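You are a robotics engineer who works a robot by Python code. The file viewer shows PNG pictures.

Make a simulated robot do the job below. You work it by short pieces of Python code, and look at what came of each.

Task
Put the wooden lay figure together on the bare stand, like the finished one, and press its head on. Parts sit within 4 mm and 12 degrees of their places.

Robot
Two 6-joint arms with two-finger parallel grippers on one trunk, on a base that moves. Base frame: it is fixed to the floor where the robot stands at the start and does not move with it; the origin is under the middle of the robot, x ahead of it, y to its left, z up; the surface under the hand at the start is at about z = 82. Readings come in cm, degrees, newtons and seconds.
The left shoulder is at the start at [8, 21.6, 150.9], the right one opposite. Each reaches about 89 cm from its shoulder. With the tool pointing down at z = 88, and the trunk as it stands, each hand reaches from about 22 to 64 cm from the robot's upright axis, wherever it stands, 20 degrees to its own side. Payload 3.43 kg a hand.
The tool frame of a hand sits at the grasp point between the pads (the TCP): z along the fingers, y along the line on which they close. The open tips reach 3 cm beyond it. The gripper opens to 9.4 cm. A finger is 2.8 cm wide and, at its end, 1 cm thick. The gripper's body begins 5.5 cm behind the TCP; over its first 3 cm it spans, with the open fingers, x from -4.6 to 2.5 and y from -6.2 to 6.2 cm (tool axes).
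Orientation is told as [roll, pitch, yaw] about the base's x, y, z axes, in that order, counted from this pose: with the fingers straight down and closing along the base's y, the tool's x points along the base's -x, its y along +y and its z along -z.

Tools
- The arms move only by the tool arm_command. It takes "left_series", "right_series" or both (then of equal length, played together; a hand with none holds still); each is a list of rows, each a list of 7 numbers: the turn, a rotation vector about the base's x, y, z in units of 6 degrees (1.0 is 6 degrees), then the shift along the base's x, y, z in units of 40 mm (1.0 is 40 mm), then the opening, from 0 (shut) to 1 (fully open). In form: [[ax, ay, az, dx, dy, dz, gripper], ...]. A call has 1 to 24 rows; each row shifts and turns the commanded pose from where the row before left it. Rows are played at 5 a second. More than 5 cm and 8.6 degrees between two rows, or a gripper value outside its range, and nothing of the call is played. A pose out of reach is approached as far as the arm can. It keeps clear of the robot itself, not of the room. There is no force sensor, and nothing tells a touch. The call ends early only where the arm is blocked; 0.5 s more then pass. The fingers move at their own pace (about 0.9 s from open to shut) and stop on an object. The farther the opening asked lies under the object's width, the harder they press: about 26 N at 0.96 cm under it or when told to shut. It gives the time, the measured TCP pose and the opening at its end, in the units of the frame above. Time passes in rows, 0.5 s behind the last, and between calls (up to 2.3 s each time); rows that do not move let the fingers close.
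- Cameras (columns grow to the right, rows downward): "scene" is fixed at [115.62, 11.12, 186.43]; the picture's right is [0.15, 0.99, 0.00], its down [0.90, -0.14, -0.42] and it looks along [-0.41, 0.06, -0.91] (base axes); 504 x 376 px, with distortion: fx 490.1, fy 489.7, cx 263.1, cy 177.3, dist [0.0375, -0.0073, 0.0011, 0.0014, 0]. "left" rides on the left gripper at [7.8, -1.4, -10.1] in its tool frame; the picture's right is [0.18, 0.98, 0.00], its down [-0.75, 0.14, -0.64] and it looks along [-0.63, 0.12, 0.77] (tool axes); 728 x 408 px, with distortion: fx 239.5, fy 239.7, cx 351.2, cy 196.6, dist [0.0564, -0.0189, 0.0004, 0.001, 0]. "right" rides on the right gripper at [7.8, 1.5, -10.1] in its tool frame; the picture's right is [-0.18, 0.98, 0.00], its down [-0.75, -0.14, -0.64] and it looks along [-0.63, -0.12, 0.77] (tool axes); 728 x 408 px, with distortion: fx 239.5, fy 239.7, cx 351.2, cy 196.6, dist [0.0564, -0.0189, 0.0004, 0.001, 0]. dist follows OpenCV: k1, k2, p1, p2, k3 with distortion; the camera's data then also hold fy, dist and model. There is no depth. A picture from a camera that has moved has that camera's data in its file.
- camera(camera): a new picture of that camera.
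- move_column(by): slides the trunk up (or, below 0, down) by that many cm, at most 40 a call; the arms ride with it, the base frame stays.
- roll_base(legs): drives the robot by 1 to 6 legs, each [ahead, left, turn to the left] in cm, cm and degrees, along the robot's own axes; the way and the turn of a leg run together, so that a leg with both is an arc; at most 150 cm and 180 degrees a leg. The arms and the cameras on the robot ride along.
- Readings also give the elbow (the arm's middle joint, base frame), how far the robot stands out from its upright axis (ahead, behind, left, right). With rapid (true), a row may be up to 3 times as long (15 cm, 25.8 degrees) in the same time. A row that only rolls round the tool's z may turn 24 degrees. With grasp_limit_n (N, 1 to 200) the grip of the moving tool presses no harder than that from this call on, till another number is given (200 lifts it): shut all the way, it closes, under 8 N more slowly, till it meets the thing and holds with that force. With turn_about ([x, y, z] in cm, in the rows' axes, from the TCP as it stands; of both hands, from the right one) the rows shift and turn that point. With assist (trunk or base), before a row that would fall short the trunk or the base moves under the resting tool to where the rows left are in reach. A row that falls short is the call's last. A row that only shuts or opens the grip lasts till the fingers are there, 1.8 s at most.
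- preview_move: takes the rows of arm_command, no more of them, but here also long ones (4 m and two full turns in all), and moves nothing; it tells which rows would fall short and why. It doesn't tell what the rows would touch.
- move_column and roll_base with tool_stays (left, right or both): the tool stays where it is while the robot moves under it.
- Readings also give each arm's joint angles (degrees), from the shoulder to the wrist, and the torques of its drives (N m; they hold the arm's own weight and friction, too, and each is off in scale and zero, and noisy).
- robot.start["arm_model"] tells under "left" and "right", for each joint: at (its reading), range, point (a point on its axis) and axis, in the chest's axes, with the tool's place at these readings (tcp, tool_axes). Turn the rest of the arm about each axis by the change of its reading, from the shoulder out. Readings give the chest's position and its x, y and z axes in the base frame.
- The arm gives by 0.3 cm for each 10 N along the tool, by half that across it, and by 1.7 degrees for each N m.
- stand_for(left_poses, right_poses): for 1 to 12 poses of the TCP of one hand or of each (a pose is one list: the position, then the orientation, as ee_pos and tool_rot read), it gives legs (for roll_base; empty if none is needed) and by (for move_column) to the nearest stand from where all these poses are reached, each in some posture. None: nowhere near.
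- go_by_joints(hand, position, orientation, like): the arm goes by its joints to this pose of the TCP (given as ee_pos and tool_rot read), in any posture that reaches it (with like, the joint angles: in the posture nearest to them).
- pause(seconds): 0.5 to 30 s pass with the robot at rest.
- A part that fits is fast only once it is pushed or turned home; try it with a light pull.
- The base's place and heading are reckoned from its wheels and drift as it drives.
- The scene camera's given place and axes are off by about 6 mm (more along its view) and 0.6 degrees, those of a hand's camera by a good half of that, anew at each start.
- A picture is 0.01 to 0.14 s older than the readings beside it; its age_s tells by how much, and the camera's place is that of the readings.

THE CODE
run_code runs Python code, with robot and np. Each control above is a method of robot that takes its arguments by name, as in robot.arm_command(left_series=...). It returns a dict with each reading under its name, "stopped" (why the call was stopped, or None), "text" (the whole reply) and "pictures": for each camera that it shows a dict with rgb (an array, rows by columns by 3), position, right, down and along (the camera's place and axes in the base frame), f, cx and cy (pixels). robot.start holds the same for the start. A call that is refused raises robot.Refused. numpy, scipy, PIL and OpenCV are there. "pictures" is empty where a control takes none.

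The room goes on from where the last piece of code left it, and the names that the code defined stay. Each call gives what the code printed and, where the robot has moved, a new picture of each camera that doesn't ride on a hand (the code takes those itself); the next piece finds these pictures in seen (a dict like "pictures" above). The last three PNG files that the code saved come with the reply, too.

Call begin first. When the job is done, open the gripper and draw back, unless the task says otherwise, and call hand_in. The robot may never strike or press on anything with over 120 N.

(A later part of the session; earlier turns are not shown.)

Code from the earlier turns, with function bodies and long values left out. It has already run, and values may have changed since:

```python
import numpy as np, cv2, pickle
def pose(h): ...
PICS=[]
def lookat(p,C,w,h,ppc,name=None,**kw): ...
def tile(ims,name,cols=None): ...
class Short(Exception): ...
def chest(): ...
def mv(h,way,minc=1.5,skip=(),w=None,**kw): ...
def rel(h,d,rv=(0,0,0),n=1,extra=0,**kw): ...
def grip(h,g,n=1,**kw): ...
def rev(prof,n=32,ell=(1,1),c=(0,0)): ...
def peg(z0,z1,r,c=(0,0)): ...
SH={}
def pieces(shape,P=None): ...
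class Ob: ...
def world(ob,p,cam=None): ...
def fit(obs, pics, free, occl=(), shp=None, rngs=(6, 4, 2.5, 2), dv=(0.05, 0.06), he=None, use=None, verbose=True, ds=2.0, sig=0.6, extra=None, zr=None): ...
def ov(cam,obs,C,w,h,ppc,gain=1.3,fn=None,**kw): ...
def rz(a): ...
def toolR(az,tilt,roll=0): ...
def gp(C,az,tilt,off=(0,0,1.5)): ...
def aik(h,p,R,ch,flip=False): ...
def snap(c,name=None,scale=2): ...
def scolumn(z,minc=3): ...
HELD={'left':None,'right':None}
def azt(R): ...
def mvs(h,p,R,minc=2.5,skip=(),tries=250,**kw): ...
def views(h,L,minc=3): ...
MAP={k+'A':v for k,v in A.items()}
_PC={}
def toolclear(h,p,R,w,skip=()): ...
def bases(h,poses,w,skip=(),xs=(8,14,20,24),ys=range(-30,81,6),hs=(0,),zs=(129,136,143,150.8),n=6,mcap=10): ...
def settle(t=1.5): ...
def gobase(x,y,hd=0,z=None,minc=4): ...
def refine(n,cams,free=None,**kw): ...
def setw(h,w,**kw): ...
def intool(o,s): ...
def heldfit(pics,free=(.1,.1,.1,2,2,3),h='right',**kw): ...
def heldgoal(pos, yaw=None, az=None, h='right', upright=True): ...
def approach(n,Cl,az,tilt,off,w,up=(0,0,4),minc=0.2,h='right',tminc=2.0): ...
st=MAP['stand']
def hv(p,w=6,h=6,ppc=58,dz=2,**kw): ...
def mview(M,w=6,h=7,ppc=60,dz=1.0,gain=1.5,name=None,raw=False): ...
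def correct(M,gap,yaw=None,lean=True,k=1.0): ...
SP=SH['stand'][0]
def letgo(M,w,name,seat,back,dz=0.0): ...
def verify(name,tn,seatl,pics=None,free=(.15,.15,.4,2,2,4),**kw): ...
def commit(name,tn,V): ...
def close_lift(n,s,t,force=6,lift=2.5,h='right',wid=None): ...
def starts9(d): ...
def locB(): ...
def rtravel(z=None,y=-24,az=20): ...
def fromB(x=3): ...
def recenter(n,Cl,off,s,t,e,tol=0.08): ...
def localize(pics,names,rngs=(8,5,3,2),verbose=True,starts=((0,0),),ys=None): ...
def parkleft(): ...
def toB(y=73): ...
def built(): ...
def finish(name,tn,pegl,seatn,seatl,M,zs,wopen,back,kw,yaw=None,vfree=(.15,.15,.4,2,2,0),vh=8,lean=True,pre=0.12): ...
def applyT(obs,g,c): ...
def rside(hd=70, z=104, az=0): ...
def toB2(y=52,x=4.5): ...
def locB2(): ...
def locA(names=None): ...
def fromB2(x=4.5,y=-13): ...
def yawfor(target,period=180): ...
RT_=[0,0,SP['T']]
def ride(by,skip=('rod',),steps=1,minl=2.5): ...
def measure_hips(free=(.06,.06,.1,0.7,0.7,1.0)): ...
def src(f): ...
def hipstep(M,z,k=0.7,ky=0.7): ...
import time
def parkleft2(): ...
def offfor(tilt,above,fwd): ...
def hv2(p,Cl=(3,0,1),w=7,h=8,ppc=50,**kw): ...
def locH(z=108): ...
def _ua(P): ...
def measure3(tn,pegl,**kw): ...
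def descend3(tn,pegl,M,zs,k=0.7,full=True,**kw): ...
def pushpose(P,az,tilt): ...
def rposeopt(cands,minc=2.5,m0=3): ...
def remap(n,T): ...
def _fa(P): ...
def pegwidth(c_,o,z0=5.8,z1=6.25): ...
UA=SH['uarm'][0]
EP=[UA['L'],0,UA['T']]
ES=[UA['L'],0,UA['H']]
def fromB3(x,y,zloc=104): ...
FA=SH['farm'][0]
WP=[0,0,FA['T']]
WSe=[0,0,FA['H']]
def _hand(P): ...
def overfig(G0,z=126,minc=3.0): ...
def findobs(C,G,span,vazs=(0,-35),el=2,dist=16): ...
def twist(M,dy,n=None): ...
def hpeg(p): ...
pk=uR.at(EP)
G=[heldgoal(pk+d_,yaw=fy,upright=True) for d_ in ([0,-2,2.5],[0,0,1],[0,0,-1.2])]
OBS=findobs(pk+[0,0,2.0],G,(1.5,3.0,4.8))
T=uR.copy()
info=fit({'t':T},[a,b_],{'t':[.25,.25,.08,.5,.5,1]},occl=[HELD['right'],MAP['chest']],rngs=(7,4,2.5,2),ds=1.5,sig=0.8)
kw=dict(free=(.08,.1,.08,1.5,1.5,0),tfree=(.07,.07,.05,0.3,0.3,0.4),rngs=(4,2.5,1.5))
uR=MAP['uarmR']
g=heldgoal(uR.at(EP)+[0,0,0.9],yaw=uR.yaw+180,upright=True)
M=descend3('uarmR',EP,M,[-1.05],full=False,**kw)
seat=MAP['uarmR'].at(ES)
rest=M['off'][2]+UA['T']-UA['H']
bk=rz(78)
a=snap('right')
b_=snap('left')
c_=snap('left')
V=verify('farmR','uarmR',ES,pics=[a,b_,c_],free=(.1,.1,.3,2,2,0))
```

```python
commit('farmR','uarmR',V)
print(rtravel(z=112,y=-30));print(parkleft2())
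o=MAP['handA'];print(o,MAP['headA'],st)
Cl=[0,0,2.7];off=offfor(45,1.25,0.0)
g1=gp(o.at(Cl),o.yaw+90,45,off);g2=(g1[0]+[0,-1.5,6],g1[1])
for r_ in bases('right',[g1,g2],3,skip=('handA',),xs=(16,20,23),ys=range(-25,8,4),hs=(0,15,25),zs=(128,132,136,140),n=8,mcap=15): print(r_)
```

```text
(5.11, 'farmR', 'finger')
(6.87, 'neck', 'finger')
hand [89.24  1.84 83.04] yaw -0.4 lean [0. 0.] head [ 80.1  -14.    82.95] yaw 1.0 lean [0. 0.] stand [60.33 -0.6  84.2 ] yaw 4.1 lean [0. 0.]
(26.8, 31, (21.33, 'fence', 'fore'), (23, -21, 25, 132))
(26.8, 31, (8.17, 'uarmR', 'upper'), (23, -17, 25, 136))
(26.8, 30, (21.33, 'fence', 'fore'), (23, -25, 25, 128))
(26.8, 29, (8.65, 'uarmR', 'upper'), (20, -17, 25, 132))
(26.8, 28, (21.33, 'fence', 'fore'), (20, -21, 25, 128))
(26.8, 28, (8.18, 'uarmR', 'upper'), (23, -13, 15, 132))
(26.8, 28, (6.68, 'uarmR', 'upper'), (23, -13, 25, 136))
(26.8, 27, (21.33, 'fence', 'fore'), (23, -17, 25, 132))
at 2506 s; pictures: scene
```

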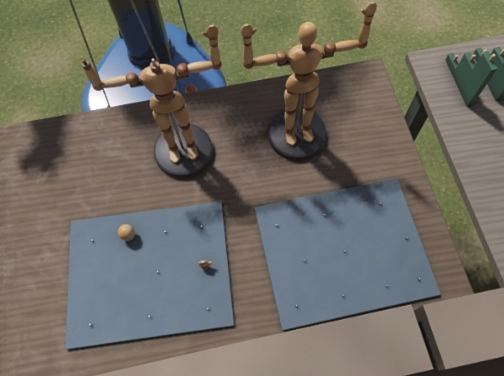

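```python
gobase(4,-22,0);c_=chest()[0];gobase(c_[0],c_[1],25);gobase(21,-22,25)
print(rposeopt([([86,-14,z_],toolR(60,42)) for z_ in (118,114,110)],minc=4));scolumn(132);settle(1);grip('right',1)
C=o.at([0,0,2.0])
ids=views('right',[(C,55,35,24,22),(C,90,38,22,22),(C,110,35,22,22)],minc=2.5)
cams=localize(ids,['handA','headA','stand','shinR','thighR'],starts=starts9(0.8),ys=0.5)
refine('handA',cams,free=[.3,.3,.03,1,1,4])
tile([ov(c_,[o],o.at([0,0,2]),5,5.5,55,gain=1.3) for c_ in cams],'a',3)
```

```text
{'left': (33.23, 'table', 'upper'), 'right': (27.01, 'table', 'finger')}
base [4.41, -21.5, 0.1] [3.97, -21.6, 150.62]
{'left': (33.04, 'table', 'upper'), 'right': (13.14, 'uarmR', 'finger')}
base [4.17, -21.99, 23.8] [4.27, -22.2, 150.56]
{'left': (31.36, 'table', 'upper'), 'right': (13.94, 'uarmR', 'finger')}
base [20.62, -22.51, 25.3] [20.2, -22.0, 150.57]
(14.66, 'farmR', 'body')
906 (7.87, 'handA', 'finger')
907 (6.39, 'handA', 'finger')
908 (6.28, 'handA', 'finger')
drift [ 0.01 -0.64  0.02] yaw -1.05 inl 0.83
handA hand [89.35  0.85 83.03] yaw -2.6 lean [0.1 0.3] sd [0.01 0.02 0.01 0.54 0.27 0.66] n 276 inl 0.79
   moved [ 0.    0.   -0.01]
at 2529 s; pictures: scene, a.png
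```

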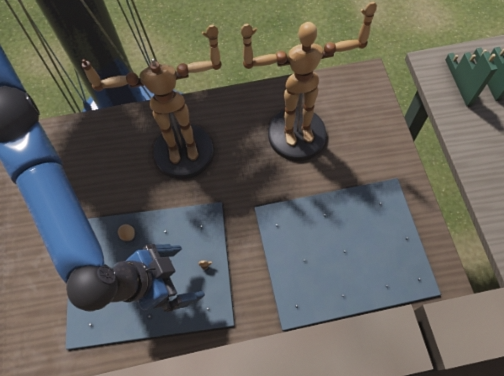

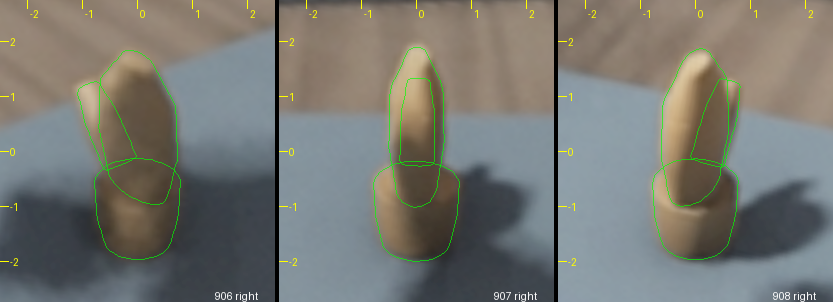

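```python
o.R=rz(o.yaw)
Cl=[0,0,2.7];tl=45;off=offfor(tl,1.25,0.0)
p_,R_=gp(o.at(Cl),o.yaw+90,tl,off);print(mvs('right',p_+[0,-1.5,6],R_,minc=1.5));setw('right',3.0)
s,t,e=approach('handA',Cl,o.yaw+90,tl,off,3.0,up=(0,-1.5,3.5),minc=0.2)
s,t,e=recenter('handA',Cl,off,s,t,e,tol=0.05)
print(t,azt(s['tR']),toolclear('right',*pose('right'),3.0)[:3])
tile([ov(s,[t],t.at([0,0,2]),7,6,70)],'a',1)
```

```text
(5.3, 'handA', 'finger')
at grasp [(0.8, 'handA', 'finger'), (1.52, 'trayA', 'finger'), (2.52, 'table', 'finger')]
pre (2.11, 'handA', 'finger')
down [(0.8, 'handA', 'finger'), (1.52, 'trayA', 'finger'), (2.52, 'table', 'finger')]
pose err [-0.01 -0.02  0.  ] part in tool - wanted [ 0.01  0.01 -0.01] inl 0.87
hand [89.36  0.85 83.03] yaw -2.5 lean [0. 0.] (np.float64(87.41752412120634), np.float64(44.98092944329232)) [(0.72, 'handA', 'finger'), (1.47, 'trayA', 'finger'), (2.47, 'table', 'finger')]
at 2536 s; pictures: scene, a.png
```

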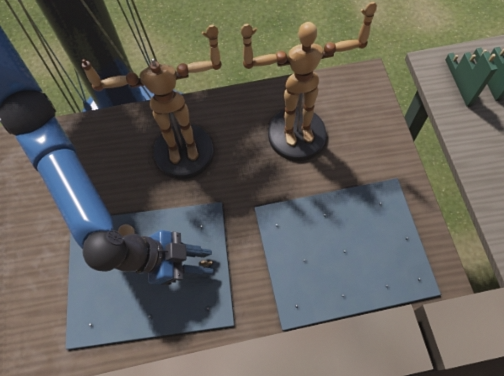

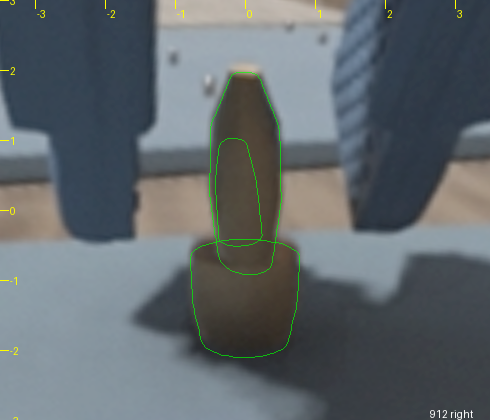

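```python
s1,s2=close_lift('handA',s,t,wid=0.45,lift=3)
rel('right',[0,-2,6],n=6,extra=1);s3=snap('right')
H0=HELD['right'].copy();H0.name='handA'
heldfit([s2,s3],dv=(0,0),free=(.08,.08,.08,1.5,1.5,2));HELD['right']=H0
tile([hv(p,5,5.5,65,dz=2) for p in (s1,s2,s3)],'a',3)
fR=MAP['farmR'];pk=fR.at(WP)
G=[heldgoal(pk+d_,yaw=fR.yaw-90,upright=True) for d_ in ([0,-2,2.5],[0,0,1],[0,0,-1.0])]
for r_ in bases('right',G,3,xs=(-14,-10,-6,-2),ys=range(-30,-6,4),zs=(150.8,),n=5,mcap=20): print(r_)
```

```text
width 0.93 0.93
held hand [89.33  0.95 86.07] yaw -2.5 lean [-0.2  0.6] shift [ 0.02 -0.    0.12] sd [0.01 0.06 0.03 1.05 0.55 1.89] inl 0.83
(32.0, 20, (19.49, 'farmR', 'fore'), (-6, -30, 0, 150.8))
(30.6, 18, (19.48, 'farmR', 'fore'), (-6, -26, 0, 150.8))
(29.9, 18, (19.44, 'farmR', 'fore'), (-2, -30, 0, 150.8))
(29.1, 17, (19.44, 'farmR', 'fore'), (-10, -18, 0, 150.8))
(26.8, 15, (19.31, 'farmR', 'fore'), (-6, -22, 0, 150.8))
at 2541 s; pictures: scene, a.png
```

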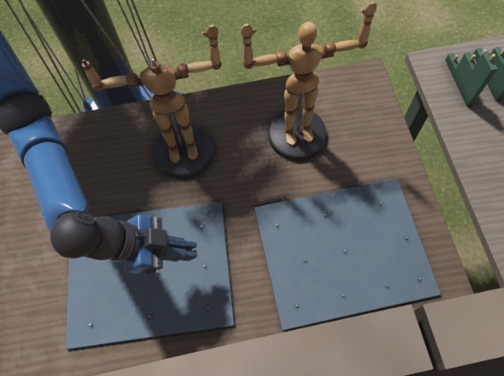

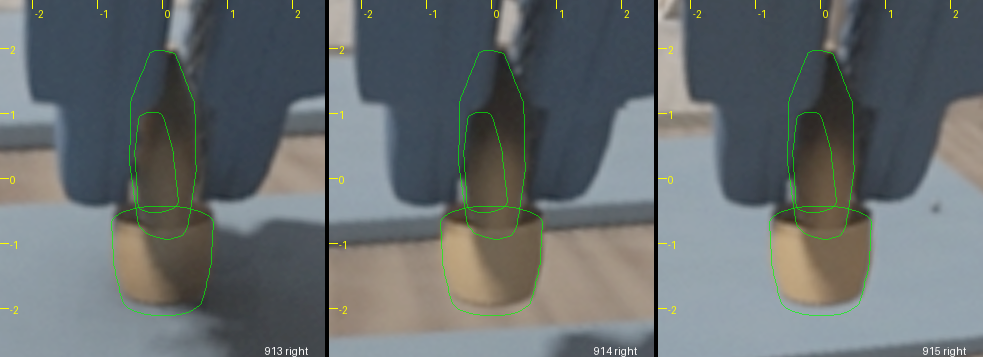

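```python
print(mvs('right',[84,-30,100],toolR(70,45),minc=3));scolumn(150.8)
gobase(-8,-22,25);c_=chest()[0];gobase(c_[0],c_[1],0)
cams=locH(104)
fR=MAP['farmR'];pk=fR.at(WP);print(st,fR)
G=[heldgoal(pk+d_,yaw=fR.yaw-90,upright=True) for d_ in ([0,-2,2.5],[0,0,1],[0,0,-1.0])];print([round(aik('right',*g,chest())[1]) for g in G])
print(mvs('right',G[0][0]+[0,-5,0],G[0][1],minc=3));print(mv('right',[G[0]],minc=2))
OBS=findobs(pk+[0,0,0],G,(1.5,2.5,4.5))
print(mvs('left',*OBS[0],minc=2.5))
a=snap('right');b_=snap('left')
T=fR.copy();info=fit({'t':T},[a,b_],{'t':[.25,.25,.08,.5,.5,0]},occl=[HELD['right'],MAP['uarmR']],rngs=(7,4,2.5,2),ds=1.5,sig=0.8)
print(T.pos-fR.pos);remap('farmR',T)
heldfit([a,b_],free=(.08,.15,.15,2,1.5,1.5),rngs=(6,4,2))
tile([ov(c_,[T,HELD['right']],pk+[0,0,1],10,13,38,gain=1.4) for c_ in info['cams']],'a',2)
```

```text
(8.11, 'headA', 'held')
{'left': (33.2, 'table', 'upper'), 'right': (14.18, 'farmR', 'finger')}
base [-7.88, -20.47, 24.9] [-8.02, -20.37, 150.65]
{'left': (42.75, 'table', 'upper'), 'right': (13.83, 'farmR', 'finger')}
base [-7.74, -20.34, 0.5] [-7.76, -20.53, 150.63]
drift [-0.02  0.72  0.01] yaw 0.58 inl 0.83
stand [60.41 -0.33 84.2 ] yaw 3.6 lean [0. 0.] farm [ 61.05 -11.15 113.63] yaw 92.8 lean [ 0.2 -1.2]
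[16, 19, 21]
(5.71, 'farmR', 'held')
(2.88, 'farmR', 'held')
0 [ 55.68  -3.71 122.7 ] [22. 57.] (-5, 5, 16.8, 22)
-35 [ 51.54 -14.15 123.5 ] [-75.  63.] (-32, 3, 16.8, 20)
(4.62, 'rod', 'finger')
t farm [ 61.07 -11.39 113.56] yaw 92.8 lean [ 0.3 -1.2] sd [0.05 0.05 0.04 0.14 0.24 0.  ] n 333 inl 0.87
[ 0.02 -0.25 -0.07]
held hand [ 61.07 -13.42 122.79] yaw 2.6 lean [0.8 1.2] shift [-0.    0.05  0.1 ] sd [0.01 0.04 0.02 0.4  0.53 1.3 ] inl 0.69
at 2572 s; pictures: scene, a.png
```

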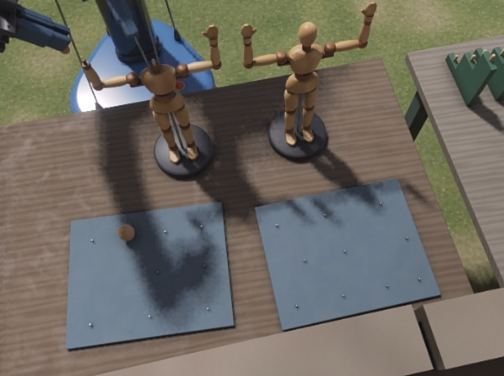

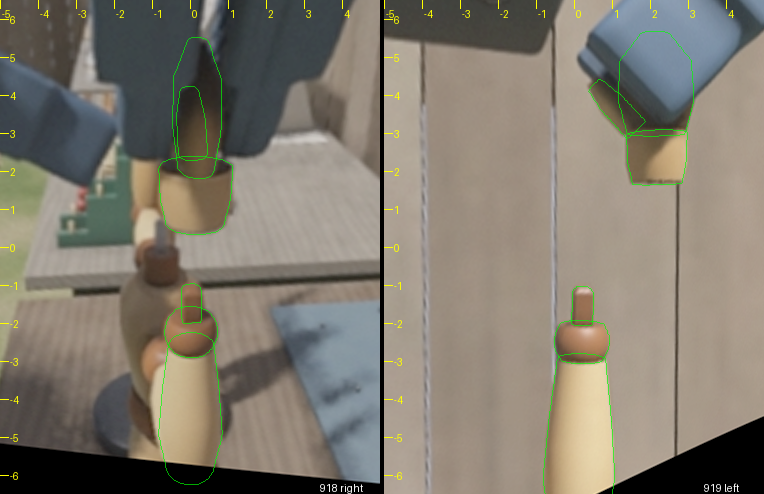

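```python
kw=dict(free=(.08,.1,.08,1.5,1.5,1.0),tfree=(.07,.07,.05,0.3,0.3,0),rngs=(4,2.5,1.5))
fR=MAP['farmR'];g=heldgoal(fR.at(WP)+[0,0,0.8],yaw=fR.yaw-90,upright=True);print(mv('right',[g],minc=0.5,step=0.8))
M=measure3('farmR',WP,**kw);remap('farmR',M['T'])
correct(M,0.25,yaw=MAP['farmR'].yaw-90);M=measure3('farmR',WP,**kw)
for k in range(2):
    if np.linalg.norm(M['off'][:2])>0.07: correct(M,0.2,k=0.8);M=measure3('farmR',WP,**kw)
if np.linalg.norm(M['off'][:2])<0.1: M=descend3('farmR',WP,M,[-0.1,-0.4,-0.7],**kw)
print(M['T'])
tile([ov(c_,M['obs'].values(),M['pk']+[0,0,0.3],6,8,52,gain=1.4) for c_ in M['cams']],'a',3)
```

```text
(0.74, 'farmR', 'held')
off [0.05 0.25 0.77] lean [-0.1 -0.5] yaw 2.4 | in-hand shift [-0.01 -0.07  0.04] target moved [-0.03  0.05 -0.04] inl 0.76 0.89 sd [0.03 0.03] [0.03 0.03]
off [-0.03 -0.06  0.32] lean [0.2 0.3] yaw 2.3 | in-hand shift [-0.01 -0.05  0.02] target moved [-0.03  0.02 -0.07] inl 0.78 0.89 sd [0.03 0.03] [0.03 0.03]
off [-0.04 -0.02 -0.13] lean [1.8 0.6] yaw 2.3 | in-hand shift [-0.01  0.08 -0.04] target moved [-0.    0.03 -0.05] inl 0.80 0.87 sd [0.03 0.03] [0.03 0.03]
off [-0.01 -0.03 -0.44] lean [2.9 0.9] yaw 2.2 | in-hand shift [-0.02  0.06 -0.03] target moved [ 0.01  0.04 -0.04] inl 0.79 0.87 sd [0.03 0.03] [0.03 0.03]
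off [-0.06  0.05 -0.76] lean [ 3.2 -0.1] yaw 2.2 | in-hand shift [-0.01 -0.08  0.04] target moved [-0.02  0.02 -0.04] inl 0.79 0.87 sd [0.03 0.03] [0.03 0.03]
farm [ 61.02 -11.32 113.58] yaw 92.8 lean [ 0.  -1.2]
at 2600 s; pictures: scene, a.png
```

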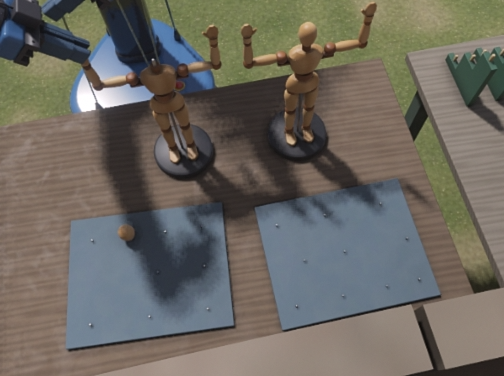

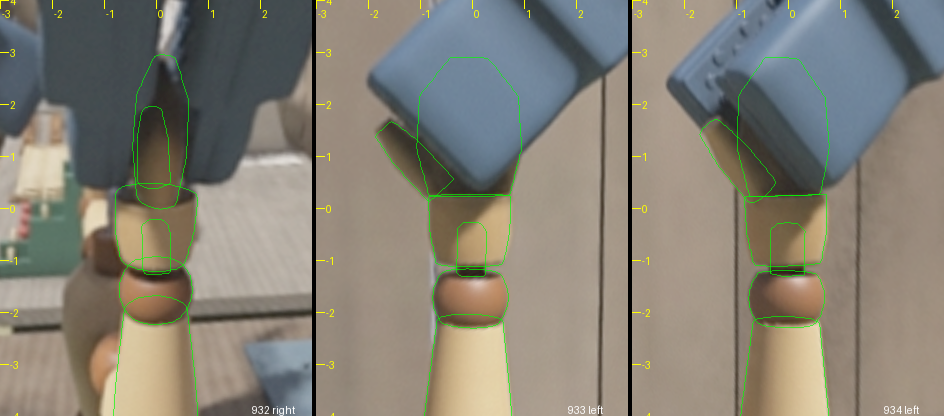

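```python
rest=M['off'][2]+FA['T']-FA['H'];print(rest)
seat=M['T'].at(WSe)
letgo(M,3.0,'handR',seat,[np.array([0.1,-1.8,1.5]),np.array([0.15,-3.0,1.5])],dz=-max(0,min(rest-0.06,0.17)));setw('right',6)
a=snap('right');b_=snap('left');mvs('left',*OBS[0 if np.linalg.norm(pose('left')[0]-OBS[0][0])>2 else 1],minc=2.3);c_=snap('left')
V=verify('handR','farmR',WSe,pics=[a,b_,c_],free=(.1,.1,.3,2,2,4));print(V['T'])
tile([ov(c_,V['obs'].values(),V['pk']+[0,0,0],7,11,45,gain=1.4) for c_ in V['cams']],'a',3)
```

```text
0.2231887136541033
seat error [-0.   -0.01 -0.04] lean [ 0.7 -1.5] yaw 2.7 inl 0.80 0.89 z 119.12
farm [ 61.04 -11.33 113.61] yaw 92.8 lean [ 0.2 -1.2]
at 2610 s; pictures: scene, a.png
```

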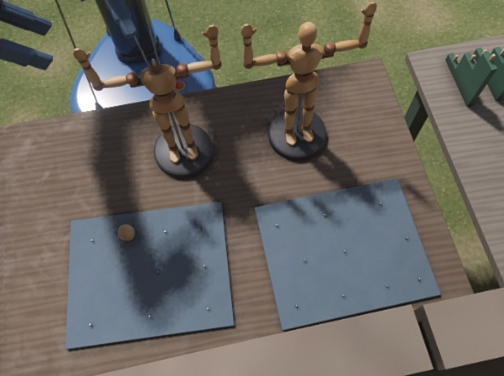

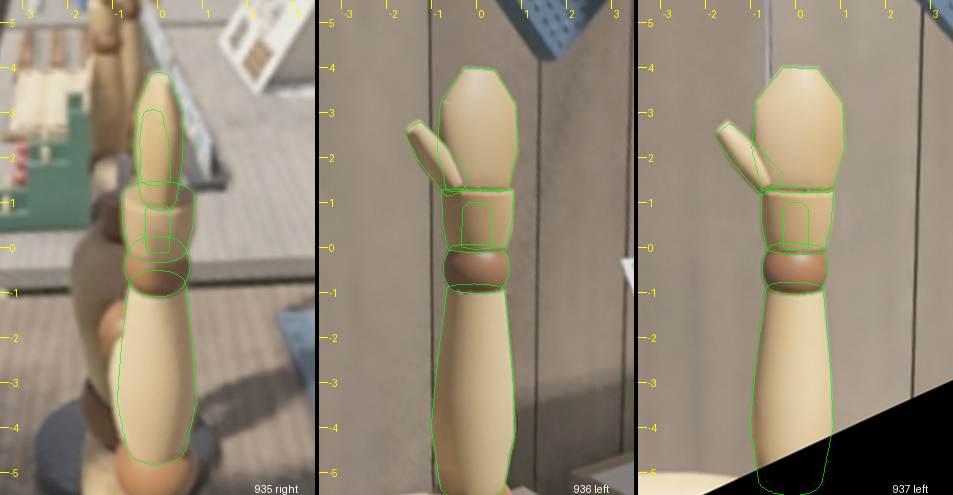

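```python
commit('handR','farmR',V)
print(parkleft2());grip('right',1)
S=st.pos*[1,1,0]
L=[(S+[0,0,117],92,42,33,22),(S+[0,0,103],92,40,30,22),(S+[0,0,89],92,35,26,22),(S+[0,0,89],55,35,24,22),(S+[0,0,100],55,45,28,22),(S+[0,0,115],50,45,32,22),(S+[0,0,89],122,35,26,22),(S+[0,0,114],115,42,34,22)]
idsF=views('right',L,minc=3)
tile([PICS[k]['rgb'] if False else lookat(PICS[k],S+[0,0,104],30,44,8.5) for k in idsF],'a',4)
```

```text
(4.95, 'rod', 'finger')
938 (6.32, 'handR', 'finger')
skip [ 60.4   -0.52 103.  ] 92 40 [ 62.37 -14.53 114.35] goal clearance (2.32, 'handR', 'box')
skip [60.4  -0.52 89.  ] 92 35 [ 62.21 -10.13  99.35] goal out of reach None -99
939 (3.73, 'farmR', 'finger')
940 (3.35, 'uarmR', 'finger')
941 (3.46, 'uarmR', 'finger')
skip [60.4  -0.52 89.  ] 122 35 [66.78 -7.94 99.35] goal out of reach None -99
skip [ 60.4   -0.52 114.  ] 115 42 [ 69.37 -16.25 126.61] goal out of reach None -99
at 2628 s; pictures: scene, a.png
```

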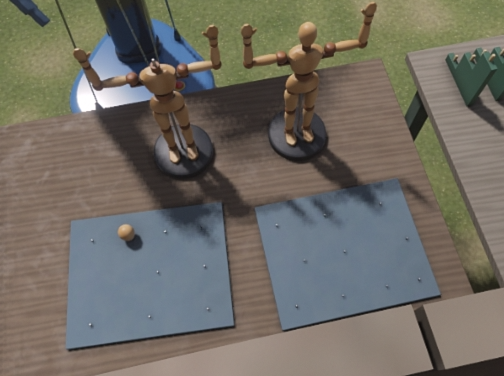

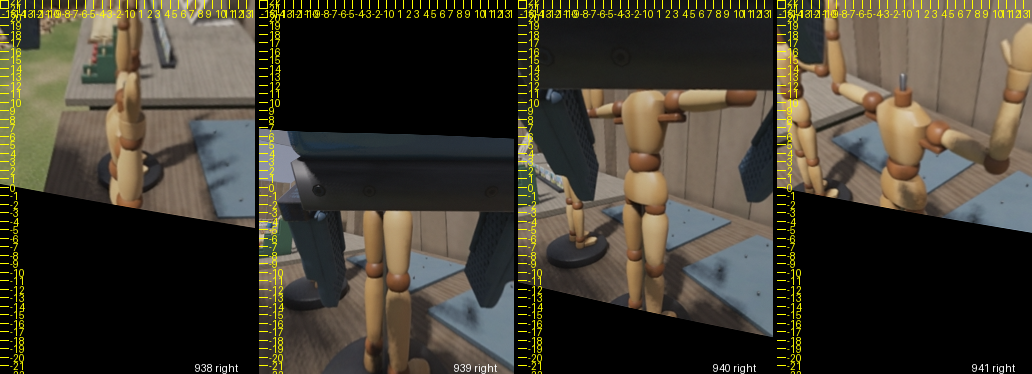

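```python
def tviews(h,L,minc=5):
    out=[]
    for p_,az,tl in L:
        try: c=mvs(h,np.array(p_,float),toolR(az,tl),minc=minc);p=snap(h);out.append(p['id']);print(p['id'],c)
        except Short as e: print('skip',p_,az,tl,str(e)[:100])
    return out
id2=tviews('right',[(S+[-3,-22,124],80,42),(S+[6,-22,123],100,42),(S+[3,-22,112],93,45)])
print(mvs('right',S+[0,-25,112],toolR(85,45),minc=5));scolumn(138);settle(1)
id2+=tviews('right',[(S+[2,-15,100],92,45),(S+[2,-12,93],92,45),(S+[-4,-11,93],65,45),(S+[7,-11,93],115,45),(S+[-9,-8,93],35,45)],minc=4.5)
tile([ov(PICS[k],[MAP[n] for n in built()],S+[0,0,114 if i<3 else 94],24,28,11) for i,k in enumerate(id2)],'a',4)
```

```text
942 (5.16, 'handR', 'finger')
skip [ 66.4  -22.52 123.  ] 100 42 goal out of reach None -99
skip [ 63.4  -22.52 112.  ] 93 45 goal out of reach [ -3.94  62.21   0.    15.02  45.87 -79.99 -98.15] -11.4501141409945
(8.51, 'handR', 'finger')
943 (6.33, 'uarmR', 'box')
skip [ 62.4  -12.52  93.  ] 92 45 goal out of reach None -99
944 (6.51, 'uarmR', 'box')
skip [ 67.4  -11.52  93.  ] 115 45 goal out of reach None -99
945 (7.13, 'shinR', 'finger')
at 2639 s; pictures: scene, a.png
```

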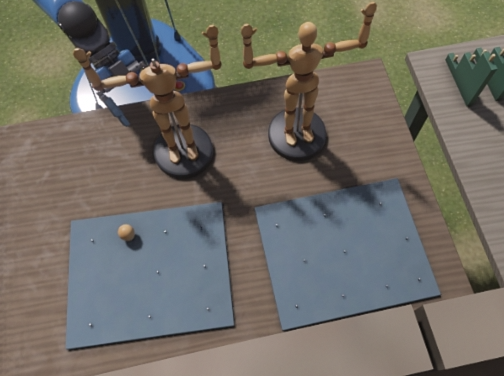

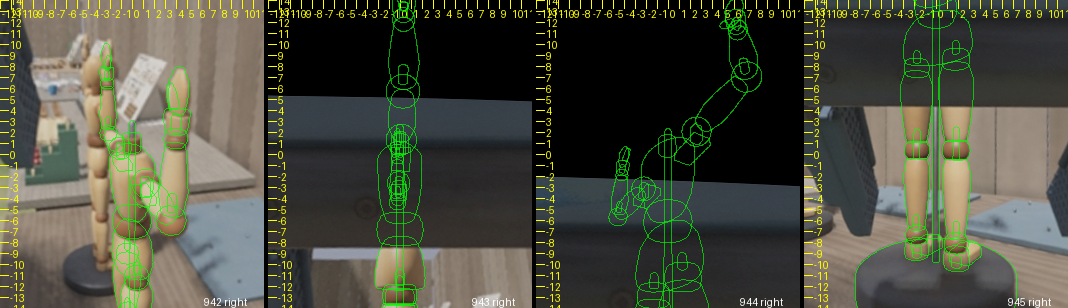

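```python
names=[n for n in built()];print(names)
def surveyfit(ids,names,extra=('fig',),rngs=(4,2.5,1.5),dv=(0.05,0.06)):
    obs={n:MAP[n].copy() for n in list(names)+list(extra)}
    fr={n:[.12,.12,.08,.7,.7,3 if MAP[n].shape in('foot','pelvis','chest','uarm','hand') else 0] for n in names}
    if 'stand' in fr: fr['stand']=[.12,.12,.05,0,0,0]
    for n in extra: fr[n]=[.3,.3,.1,0,0,1]
    info=fit(obs,ids,fr,rngs=rngs,ds=2.0,verbose=False,sig=0.8,dv=dv)
    return obs,info
t0=time.time();obs,info=surveyfit(idsF+id2,names);print(time.time()-t0)
def lineyaw(a,b): d=a-b;return np.degrees(np.arctan2(-d[0],d[1]))
def report(obs,info):
    s_=obs['stand']
    for n in obs: print('%-7s'%n,np.round(rz(-s_.yaw)@(obs[n].pos-s_.pos),2),'yaw %.1f'%obs[n].yaw,'lean',np.round(obs[n].lean,1),'inl %.2f'%info['inl'][n],np.round(info['sd'][n][:3],2))
    for k,z in(('foot',2),('shin',3),('knee',0.8),('thigh',4),('uarm',1),('farm',2),('hand',1)):
        if k+'L' in obs and k+'R' in obs: print(k,'line yaw %.2f'%lineyaw(obs[k+'L'].at([0,0,z]),obs[k+'R'].at([0,0,z])))
report(obs,info)
```

```text
['stand', 'footL', 'shinL', 'kneeL', 'thighL', 'footR', 'shinR', 'kneeR', 'thighR', 'pelvis', 'waist', 'chest', 'neck', 'uarmR', 'uarmL', 'farmL', 'handL', 'farmR', 'handR']
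29.185749292373657
stand   [0. 0. 0.] yaw 3.6 lean [0. 0.] inl 0.89 [0.02 0.02 0.02]
footL   [-0.01  2.05  0.1 ] yaw 3.8 lean [0.  0.1] inl 0.86 [0.03 0.04 0.03]
shinL   [-0.02  2.01  2.73] yaw 72.7 lean [0.5 0.2] inl 0.86 [0.03 0.04 0.03]
kneeL   [0.06 2.05 9.29] yaw 29.7 lean [-0. -0.] inl 0.93 [0.03 0.04 0.03]
thighL  [-0.02  2.07 10.95] yaw 55.0 lean [0.2 0. ] inl 0.91 [0.03 0.05 0.02]
footR   [-0.05 -2.08  0.06] yaw 3.6 lean [-0.2 -0. ] inl 0.79 [0.02 0.03 0.02]
shinR   [-0.08 -2.12  2.67] yaw 105.1 lean [0.2 0.2] inl 0.88 [0.03 0.03 0.02]
kneeR   [-0.05 -2.11  9.34] yaw 117.7 lean [0.3 0.1] inl 0.86 [0.02 0.03 0.02]
thighR  [-0.04 -2.13 10.95] yaw 37.9 lean [0.  0.2] inl 0.89 [0.02 0.03 0.02]
pelvis  [-0.01 -0.09 18.52] yaw -176.5 lean [-0.2 -0. ] inl 0.88 [0.02 0.04 0.03]
waist   [-0.   -0.08 21.95] yaw 89.9 lean [0.3 0.2] inl 0.94 [0.03 0.04 0.03]
chest   [-0.   -0.01 23.91] yaw 3.4 lean [ 0. -0.] inl 0.84 [0.03 0.03 0.02]
neck    [ 0.02 -0.04 30.12] yaw 0.9 lean [0. 0.] inl 0.93 [0.03 0.06 0.04]
uarmR   [-0.03 -4.73 27.82] yaw -86.4 lean [ 0.9 -0.8] inl 0.88 [0.03 0.03 0.02]
uarmL   [ 0.    4.57 27.78] yaw 93.8 lean [0.8 0.8] inl 0.90 [0.04 0.06 0.03]
farmL   [ 0.04 10.81 29.37] yaw 94.2 lean [-0.1  1.2] inl 0.85 [0.04 0.06 0.04]
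handL   [ 0.07 10.98 34.89] yaw -178.3 lean [0.2 0.9] inl 0.68 [0.04 0.08 0.04]
farmR   [  0.01 -10.97  29.41] yaw 92.8 lean [ 0.2 -1.6] inl 0.88 [0.02 0.03 0.02]
handR   [  0.04 -11.09  34.89] yaw 5.1 lean [ 0.9 -1.7] inl 0.80 [0.03 0.03 0.02]
fig     [ 1.44 27.73 -0.2 ] yaw 3.2 lean [0. 0.] inl 0.84 [0.03 0.05 0.02]
foot line yaw 2.96
shin line yaw 2.51
knee line yaw 2.10
thigh line yaw 3.10
uarm line yaw 3.39
farm line yaw 3.55
hand line yaw 3.56
at 2639 s; pictures: none, as the robot has not moved
```

```python
for n in names:
    if n!='stand': MAP[n]=Ob(obs[n].shape,obs[n].pos+(st.pos-obs['stand'].pos),R=obs[n].R)
print(mvs('right',S+[-8,-22,96],toolR(50,45),minc=4.5))
HD=SH['head'][0];NK=SH['neck'][0];seatH=MAP['neck'].at([0,0,NK['H']]);print(seatH,st.at(RT_))
for tl in (20,30,40):
    off=offfor(tl,1.3,0.9 if tl<25 else 0.55 if tl<35 else 0.2)
    for az in (5,20,35,50,65):
        g=gp(seatH+[0,0,2.9],az,tl,off);g2=(g[0]+[0,0,4],g[1])
        print(tl,az,[c for c in toolclear('right',*g,5.2) if c[1] not in('neck','rod','chest')][:2],bases('right',[g,g2],5.2,xs=(-14,-8,-2),ys=range(-30,20,6),zs=(150.8,),n=2,mcap=15))
for tl in (0,10):
  for az in (5,45,92):
    g=gp(seatH+[0,0,4.8],az,tl,(0,0,3));g2=(g[0]+[0,0,3],g[1])
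    print('press',tl,az,toolclear('right',*g,0)[:2],bases('right',[g,g2],0,xs=(-14,-8,-2,4),ys=range(-30,20,4),zs=(150.8,),n=2,mcap=15))
```

```text
(8.11, 'stand', 'finger')
[ 60.42  -0.56 115.76] [ 60.4   -0.52 117.1 ]
20 5 [(3.4, 'uarmR', 'finger'), (3.43, 'uarmL', 'finger')] [(27.1, 20, (16.68, 'handR', 'fore'), (-14, -6, 0, 150.8)), (27.1, 19, (16.6, 'handR', 'fore'), (-14, 0, 0, 150.8))]
20 20 [(3.4, 'uarmR', 'finger'), (3.65, 'uarmL', 'finger')] [(27.1, 22, (15.72, 'handR', 'fore'), (-14, -6, 0, 150.8)), (27.1, 20, (15.55, 'handR', 'fore'), (-8, -18, 0, 150.8))]
20 35 [(3.41, 'uarmR', 'finger'), (3.84, 'handR', 'body')] [(27.1, 21, (14.79, 'handR', 'fore'), (-14, -6, 0, 150.8)), (27.1, 21, (14.65, 'handR', 'fore'), (-8, -18, 0, 150.8))]
20 50 [(3.84, 'handR', 'body'), (3.88, 'uarmR', 'finger')] [(27.1, 19, (13.86, 'handR', 'fore'), (-8, -18, 0, 150.8)), (27.1, 18, (13.94, 'handR', 'fore'), (-14, 0, 0, 150.8))]
20 65 [(4.36, 'uarmR', 'finger'), (4.54, 'handR', 'body')] [(27.1, 18, (13.29, 'handR', 'fore'), (-14, 0, 0, 150.8)), (27.1, 16, (12.94, 'handR', 'fore'), (-8, -12, 0, 150.8))]
30 5 [(3.41, 'uarmR', 'finger'), (3.45, 'uarmL', 'finger')] [(27.1, 27, (17.02, 'handR', 'fore'), (-8, -18, 0, 150.8)), (27.1, 27, (17.02, 'handR', 'fore'), (-14, -6, 0, 150.8))]
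30 20 [(3.42, 'uarmR', 'finger'), (3.57, 'uarmL', 'finger')] [(27.1, 28, (15.56, 'handR', 'fore'), (-8, -18, 0, 150.8)), (27.1, 28, (15.56, 'handR', 'fore'), (-14, -6, 0, 150.8))]
30 35 [(3.1, 'handR', 'body'), (3.54, 'uarmR', 'finger')] [(27.1, 28, (14.18, 'handR', 'fore'), (-8, -18, 0, 150.8)), (27.1, 28, (14.18, 'handR', 'fore'), (-14, -6, 0, 150.8))]
30 50 [(2.75, 'handR', 'body'), (4.08, 'uarmR', 'finger')] [(27.1, 28, (12.95, 'handR', 'fore'), (-8, -18, 0, 150.8)), (27.1, 27, (12.94, 'handR', 'fore'), (-14, -6, 0, 150.8))]
30 65 [(3.3, 'handR', 'body'), (4.56, 'uarmR', 'finger')] [(27.1, 27, (11.97, 'handR', 'fore'), (-8, -18, 0, 150.8)), (27.1, 21, (11.97, 'handR', 'fore'), (-14, 0, 0, 150.8))]
40 5 [(3.42, 'uarmR', 'finger'), (3.46, 'uarmL', 'finger')] [(27.1, 34, (17.8, 'handR', 'fore'), (-14, -6, 0, 150.8)), (27.1, 33, (17.8, 'handR', 'fore'), (-8, -18, 0, 150.8))]
40 20 [(3.43, 'uarmR', 'finger'), (3.47, 'uarmL', 'finger')] [(27.1, 37, (15.58, 'handR', 'fore'), (-14, -12, 0, 150.8)), (27.1, 35, (15.58, 'handR', 'fore'), (-8, -18, 0, 150.8))]
40 35 [(2.6, 'handR', 'body'), (3.73, 'uarmR', 'finger')] [(27.1, 36, (13.71, 'handR', 'fore'), (-14, -12, 0, 150.8)), (27.1, 35, (13.71, 'handR', 'fore'), (-8, -18, 0, 150.8))]
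40 50 [(1.62, 'handR', 'body'), (3.76, 'farmR', 'body')] [(27.1, 34, (12.04, 'handR', 'fore'), (-8, -18, 0, 150.8)), (27.1, 33, (12.04, 'handR', 'fore'), (-14, -6, 0, 150.8))]
40 65 [(2.04, 'handR', 'body'), (4.21, 'farmR', 'body')] [(27.1, 32, (10.47, 'handR', 'fore'), (-8, -18, 0, 150.8)), (27.1, 29, (10.47, 'handR', 'fore'), (-14, -6, 0, 150.8))]
press 0 5 [(3.46, 'rod', 'finger'), (4.8, 'neck', 'finger')] [(20.1, 8, (18.52, 'handR', 'fore'), (-14, 14, 0, 150.8)), (19.8, 8, (18.46, 'handL', 'fore'), (-14, 18, 0, 150.8))]
press 0 45 [(3.46, 'rod', 'finger'), (4.8, 'neck', 'finger')] [(20.1, 8, (18.52, 'handR', 'fore'), (-14, 14, 0, 150.8)), (19.8, 8, (18.46, 'handL', 'fore'), (-14, 18, 0, 150.8))]
press 0 92 [(3.46, 'rod', 'finger'), (4.8, 'neck', 'finger')] [(20.1, 8, (18.52, 'handR', 'fore'), (-14, 14, 0, 150.8)), (19.8, 8, (18.46, 'handL', 'fore'), (-14, 18, 0, 150.8))]
press 10 5 [(3.36, 'rod', 'finger'), (4.6, 'neck', 'finger')] [(25.9, 14, (17.54, 'handR', 'fore'), (-2, -22, 0, 150.8)), (25.2, 13, (18.48, 'handR', 'fore'), (-14, 2, 0, 150.8))]
press 10 45 [(3.35, 'rod', 'finger'), (4.59, 'neck', 'finger')] [(26.6, 14, (17.02, 'handR', 'fore'), (-8, -14, 0, 150.8)), (25.9, 14, (16.41, 'handR', 'fore'), (-2, -22, 0, 150.8))]
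press 10 92 [(3.37, 'rod', 'finger'), (4.6, 'neck', 'finger')] [(23.3, 11, (16.05, 'handR', 'fore'), (-8, -10, 0, 150.8)), (21.0, 9, (16.81, 'handR', 'fore'), (-14, 14, 0, 150.8))]
at 2641 s; pictures: scene
```

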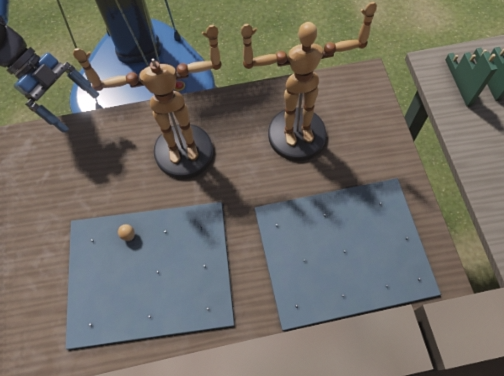

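```python
o=MAP['headA'];tl=25;off=offfor(tl,1.4,0.7);Cl=[0,0,2.9];print(off)
g1=gp(o.at(Cl),45,tl,off);g2=(g1[0]+[0,0,6],g1[1])
for r_ in bases('right',[g1,g2],5,skip=('headA',),xs=(10,14,18),ys=range(-34,-14,4),zs=(134,138,142),n=4,mcap=20): print(r_)
print(rtravel(z=100,y=-32))
gobase(14,-26,0,138)
C=o.at([0,0,2.4])
ids=views('right',[(C,20,35,23,22),(C,50,45,21,22),(C,85,45,21,22),(C,45,20,22,22)],minc=3)
cams=localize(ids,['headA','stand','footR','shinR','thighR'],starts=starts9(0.8),ys=0.5)
refine('headA',cams,free=[.3,.3,.1,1,1,0])
tile([ov(c_,[o],o.at([0,0,2.4]),5,6,55,gain=1.3) for c_ in cams],'a',4)
```

```text
(np.float64(0.17391898263736583), 0, np.float64(2.02700188136718))
(31.9, 33, (8.43, 'uarmR', 'fore'), (14, -22, 0, 134))
(31.9, 31, (7.89, 'uarmR', 'fore'), (14, -18, 0, 138))
(31.9, 30, (8.03, 'uarmR', 'fore'), (14, -18, 0, 134))
(31.9, 26, (8.82, 'uarmR', 'fore'), (14, -26, 0, 134))
(11.2, 'table', 'finger')
{'left': (18.16, 'table', 'upper'), 'right': (14.92, 'table', 'finger')}
base [13.92, -26.01, 0.0] [14.34, -26.08, 138.14]
946 (5.48, 'uarmR', 'wrist')
947 (5.08, 'headA', 'finger')
948 (4.88, 'headA', 'finger')
949 (5.03, 'headA', 'finger')
drift [-0.    0.13  0.07] yaw -0.54 inl 0.72
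headA head [ 80.03 -14.08  82.92] yaw -0.0 lean [-0.2 -0.1] sd [0.02 0.03 0.01 0.66 0.51 0.  ] n 293 inl 0.73
   moved [ 0.06  0.02 -0.03]
at 2660 s; pictures: scene, a.png
```

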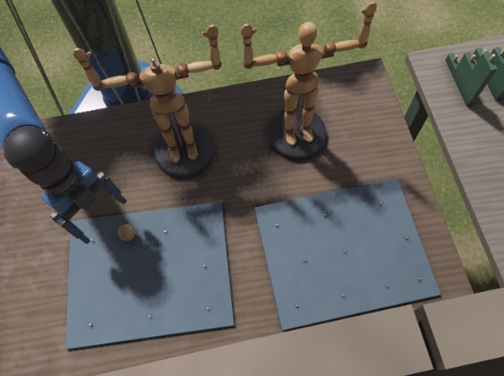

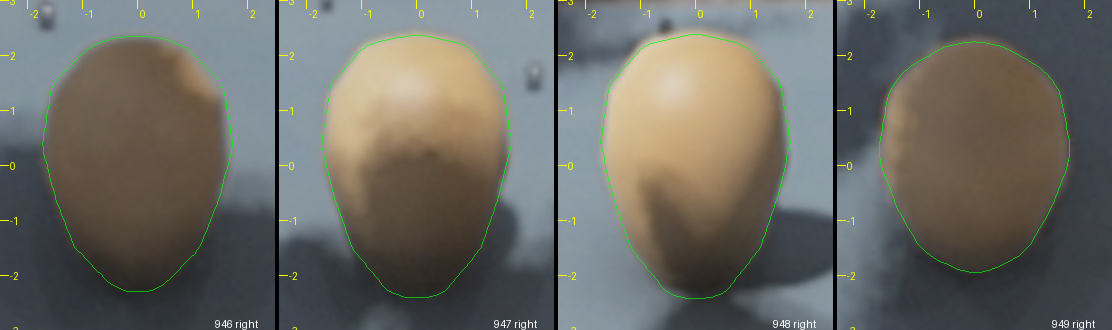

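```python
HD=dict(r0=.75,r1=1.2,r2=1.5,r3=1.68,r4=1.6,r5=1.15,r6=.55,H=4.7,z1=0.8,z2=1.6,z3=2.6,z4=3.5,z5=4.25)
SH['head']=(HD,lambda P:[(rev([(0,P['r0']),(P['z1'],P['r1']),(P['z2'],P['r2']),(P['z3'],P['r3']),(P['z4'],P['r4']),(P['z5'],P['r5']),(P['H'],P['r6'])]),'L')])
o.pos[2]=MAP['trayA'].pos[2];o.R=np.eye(3);print(o.pos)
for k in range(2):
    info=fit({'o':o},cams,{'o':[.1,.1,.005,0,0,0]},shp={'head':['r0','r1','r2','r3','r4','r5','r6','H','z4']},rngs=(4,2.5,1.5),ds=1.0,dv=(0.02,0.02),sig=0.8)
HD=SH['head'][0]
tile([ov(c_,[o],o.at([0,0,2.4]),5,6,55,gain=1.6) for c_ in info['cams']],'a',4)
```

```text
[ 80.03 -14.08  83.04]
o head [ 80.03 -14.06  83.04] yaw 0.0 lean [0. 0.] sd [0.02 0.02 0.   0.   0.   0.  ] n 431 inl 0.91
head {'r0': 0.76, 'r1': 1.25, 'r2': 1.51, 'r3': 1.68, 'r4': 1.54, 'r5': 1.14, 'r6': 0.57, 'H': 4.6, 'z1': 0.8, 'z2': 1.6, 'z3': 2.6, 'z4': 3.63, 'z5': 4.25}
o head [ 80.03 -14.06  83.04] yaw 0.0 lean [0. 0.] sd [0.02 0.02 0.   0.   0.   0.  ] n 432 inl 0.90
head {'r0': 0.76, 'r1': 1.25, 'r2': 1.51, 'r3': 1.69, 'r4': 1.53, 'r5': 1.14, 'r6': 0.6, 'H': 4.59, 'z1': 0.8, 'z2': 1.6, 'z3': 2.6, 'z4': 3.65, 'z5': 4.25}
at 2660 s; pictures: a.png
```

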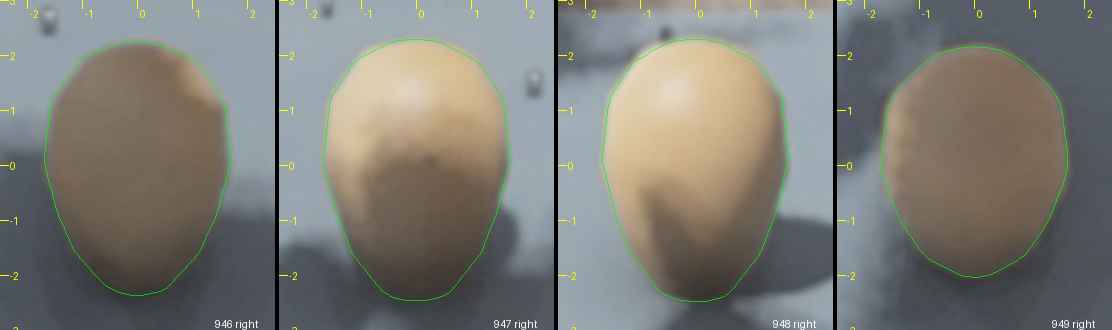

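```python
Cl=[0,0,2.6];tl=25;off=offfor(tl,1.4,0.7);az=43
p_,R_=gp(o.at(Cl),az,tl,off);print(mvs('right',p_+[0,0,7],R_,minc=2));setw('right',5.0)
s,t,e=approach('headA',Cl,az,tl,off,5.0,up=(0,0,4.5),minc=0.3)
s,t,e=recenter('headA',Cl,off,s,t,e,tol=0.06)
print(t,toolclear('right',*pose('right'),5.0)[:3])
im0=ov(s,[t],t.at([0,0,2.4]),7,6.5,42,gain=1.5)
if np.linalg.norm(e)<0.2:
    s1,s2=close_lift('headA',s,t,wid=2.7,lift=3)
    rel('right',[0,-1,6],n=6,extra=1);s3=snap('right')
    H0=HELD['right'].copy();H0.name='headA'
    heldfit([s2,s3],dv=(0,0),free=(.08,.08,.08,1.5,1.5,0));HELD['right']=H0
    tile([im0]+[hv(p,6,6.5,42,dz=2.4) for p in (s1,s2,s3)],'a',4)
else: tile([im0],'a',1)
```

```text
(5.39, 'headA', 'finger')
at grasp [(0.84, 'headA', 'finger'), (1.27, 'trayA', 'finger'), (2.27, 'table', 'finger')]
pre (2.11, 'headA', 'finger')
down [(0.83, 'headA', 'finger'), (1.27, 'trayA', 'finger'), (2.27, 'table', 'finger')]
pose err [ 0.1  -0.05  0.14] part in tool - wanted [-0.05 -0.07 -0.11] inl 0.55
recentre [ 0.1  -0.07 -0.08]
recentre [-0.13  0.01 -0.17]
recentre [0.03 0.04 0.16]
head [ 80.05 -14.04  83.05] yaw 0.0 lean [0. 0.] [(0.76, 'headA', 'finger'), (1.4, 'trayA', 'finger'), (2.4, 'table', 'finger')]
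width 3.19 3.19
held head [ 79.95 -14.15  86.13] yaw -0.0 lean [1.2 0.9] shift [ 0.02 -0.08  0.05] sd [0.02 0.02 0.03 0.64 0.84 0.  ] inl 0.66
at 2674 s; pictures: scene, a.png
```

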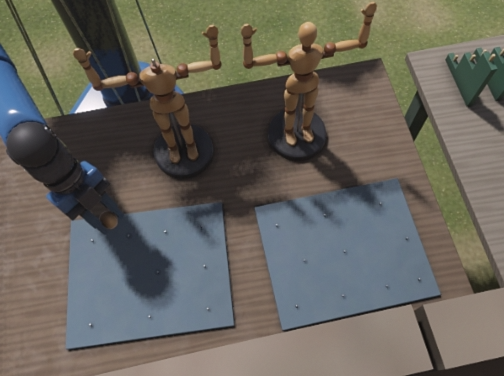

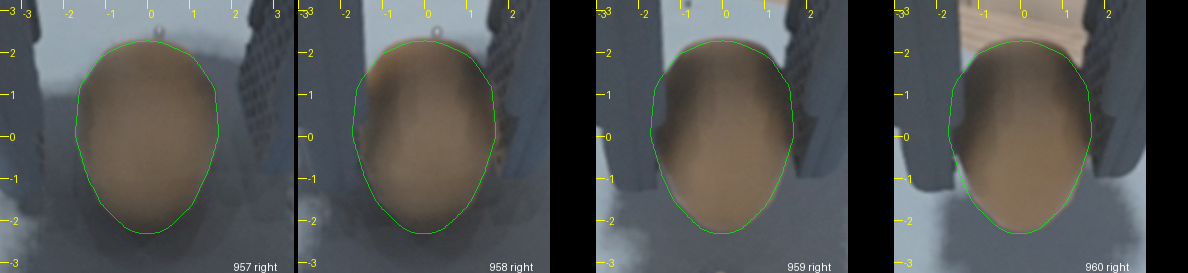

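```python
print(mvs('right',[72,-36,98],toolR(45,25),minc=3));scolumn(150.8)
gobase(-8,-18,0)
cams=locH(102)
pk=st.at(RT_);print(st)
AZH=60
G=[heldgoal(pk+d_,az=AZH,upright=True) for d_ in ([0,0,4],[0,0,1],[0,0,-1.4])];print([round(aik('right',*g,chest())[1]) for g in G],[toolclear('right',*g,5.0)[:3] for g in G])
Rh=G[0][1];way=[G[0][0]+rz(AZH)@[-6,0,0]+[-8,0,0]+[0,0,1],G[0][0]+[-6,0,1]]
print(way,[round(aik('right',p_,Rh,chest())[1]) for p_ in way],[toolclear('right',p_,Rh,3.2)[:1] for p_ in way])
```

```text
(8.93, 'trayA', 'held')
{'left': (29.94, 'table', 'upper'), 'right': (15.4, 'uarmR', 'finger')}
base [-7.13, -17.67, -0.7] [-7.69, -17.53, 150.74]
drift [-0.02  0.19 -0.01] yaw 0.47 inl 0.86
stand [60.43 -0.16 84.2 ] yaw 3.5 lean [0. 0.]
[23, 27, 26] [[(5.87, 'rod', 'finger'), (6.43, 'handL', 'finger'), (6.81, 'handR', 'finger')], [(3.45, 'rod', 'finger'), (4.1, 'neck', 'finger'), (5.14, 'handR', 'body')], [(2.06, 'neck', 'finger'), (2.2, 'rod', 'finger'), (2.84, 'chest', 'finger')]]
[array([ 49.08,  -6.02, 126.76]), array([ 54.08,  -0.82, 126.76])] [3, 13] [[(9.67, 'handR', 'finger')], [(7.69, 'rod', 'finger')]]
at 2686 s; pictures: scene
```

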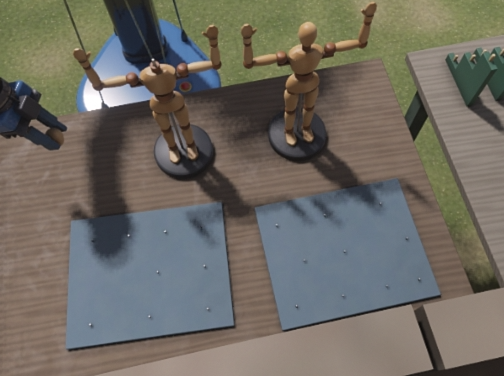

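```python
print(rposeopt([([x_,-20,z_],toolR(a_,25)) for z_ in (120,117,114) for x_ in (52,54) for a_ in (45,30)],minc=5))
print(mvs('right',way[1],Rh,minc=4.2))
print(mv('right',[G[0]],minc=3.5,step=1.5))
OBS=findobs(pk+[0,0,1.5],G,(2,2.5,4.5),vazs=(-25,-50,5),el=0,dist=17)
print(mvs('left',*OBS[0],minc=3))
a=snap('right');b_=snap('left')
cams=localize([a,b_],['stand','neck','chest','uarmL','uarmR','farmL'],ys=0.1)
heldfit([a,b_],free=(.1,.1,.12,2,2,0),rngs=(6,4,2))
tile([ov(c_,[st,MAP['neck'],MAP['chest'],HELD['right']],st.at(RT_)+[0,0,3],10,14,36,gain=1.4) for c_ in cams],'a',2)
```

```text
(8.3, 'uarmR', 'finger')
mv miss [ 0.46 -0.16 -0.2 ] 0.44698618997968576
(5.51, 'handR', 'finger')
(4.01, 'rod', 'held')
-25 [ 53.56   6.36 121.64] [-12.  70.] (-22, -2, 20.5, 12)
-50 [ 51.98   4.43 121.65] [-70.  73.] (-48, -4, 20.7, 15)
5 [ 50.41   2.89 121.31] [15. 64.] (4, 0, 21.7, 7)
(3.55, 'handL', 'finger')
drift [-0.17 -0.05  0.02] yaw 0.01 inl 0.80
held head [ 60.43  -0.23 121.52] yaw 17.4 lean [-1.2  0.3] shift [ 0.02 -0.11  0.15] sd [0.02 0.03 0.03 0.56 0.53 0.  ] inl 0.91
at 2700 s; pictures: scene, a.png
```

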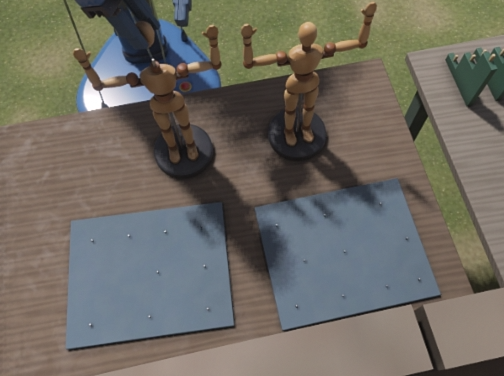

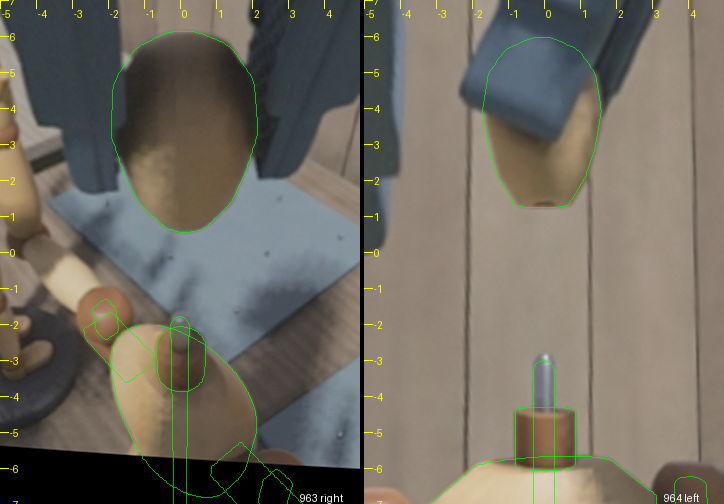

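```python
SP['T']=33.08;RT_=[0,0,SP['T']];SH['stand'][0]['T']=33.08;_PC.clear()
SH['nrod']=(dict(r0=NK['r0'],H=NK['H'],T=st.pos[2]+33.08-MAP['neck'].pos[2]),lambda P:[(rev([(0,P['r0']),(P['H'],P['r0'])]),'D'),(peg(P['H'],P['T'],0.29),'M')])
print([c for V_,c in pieces('stand')])
MAP['nrod']=Ob('nrod',np.r_[st.pos[:2],MAP['neck'].pos[2]],0);NT=[0,0,SH['nrod'][0]['T']]
def measureH(pics=None,free=(.08,.08,.08,1.5,1.5,0),verbose=True):
    pics=pics or [snap('right'),snap('left')];H=HELD['right'];tt,R=world(H,pics[0]);w=Ob(H.shape,tt,R=R);T=MAP['nrod'].copy();obs={'h':w,'t':T}
    info=fit(obs,pics,{'h':list(free),'t':[.07,.07,.05,0,0,0]},occl=[MAP[n] for n in('handR','farmR','handL','farmL')],rngs=(4,2.5,1.5),ds=1.2,verbose=False,sig=0.8)
    c=info['cams'][0];Hn=intool(w,c);Hn.name=H.name;sh=c['tR']@(Hn.pos-H.pos);HELD['right']=Hn
    pk=T.at(NT);off=w.pos-pk
    print('off',off,'lean',np.round(w.lean,1),'| in-hand shift',sh,'target moved',T.pos-MAP['nrod'].pos,'inl %.2f %.2f'%(info['inl']['h'],info['inl']['t']),'gap to neck %.2f'%(w.pos[2]-T.pos[2]-NK['H']))
    return dict(w=w,T=T,off=off,cams=info['cams'],pk=pk,obs=obs,info=info)
g=heldgoal(MAP['nrod'].at(NT)+[0,0,0.9],az=AZH,upright=True);print(mv('right',[g],minc=0.5,step=0.8))
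M=measureH()
tile(mview(M,w=6,h=9,ppc=60,dz=1.0),'a',2)
```

```text
['K', 'S', 'S', 'S']
(0.91, 'nrod', 'held')
off [-0.12 -0.06  0.96] lean [0.1 0.5] | in-hand shift [-0.01 -0.    0.  ] target moved [ 0.08 -0.03  0.03] inl 0.91 0.92 gap to neck 2.49
at 2701 s; pictures: scene, a.png
```

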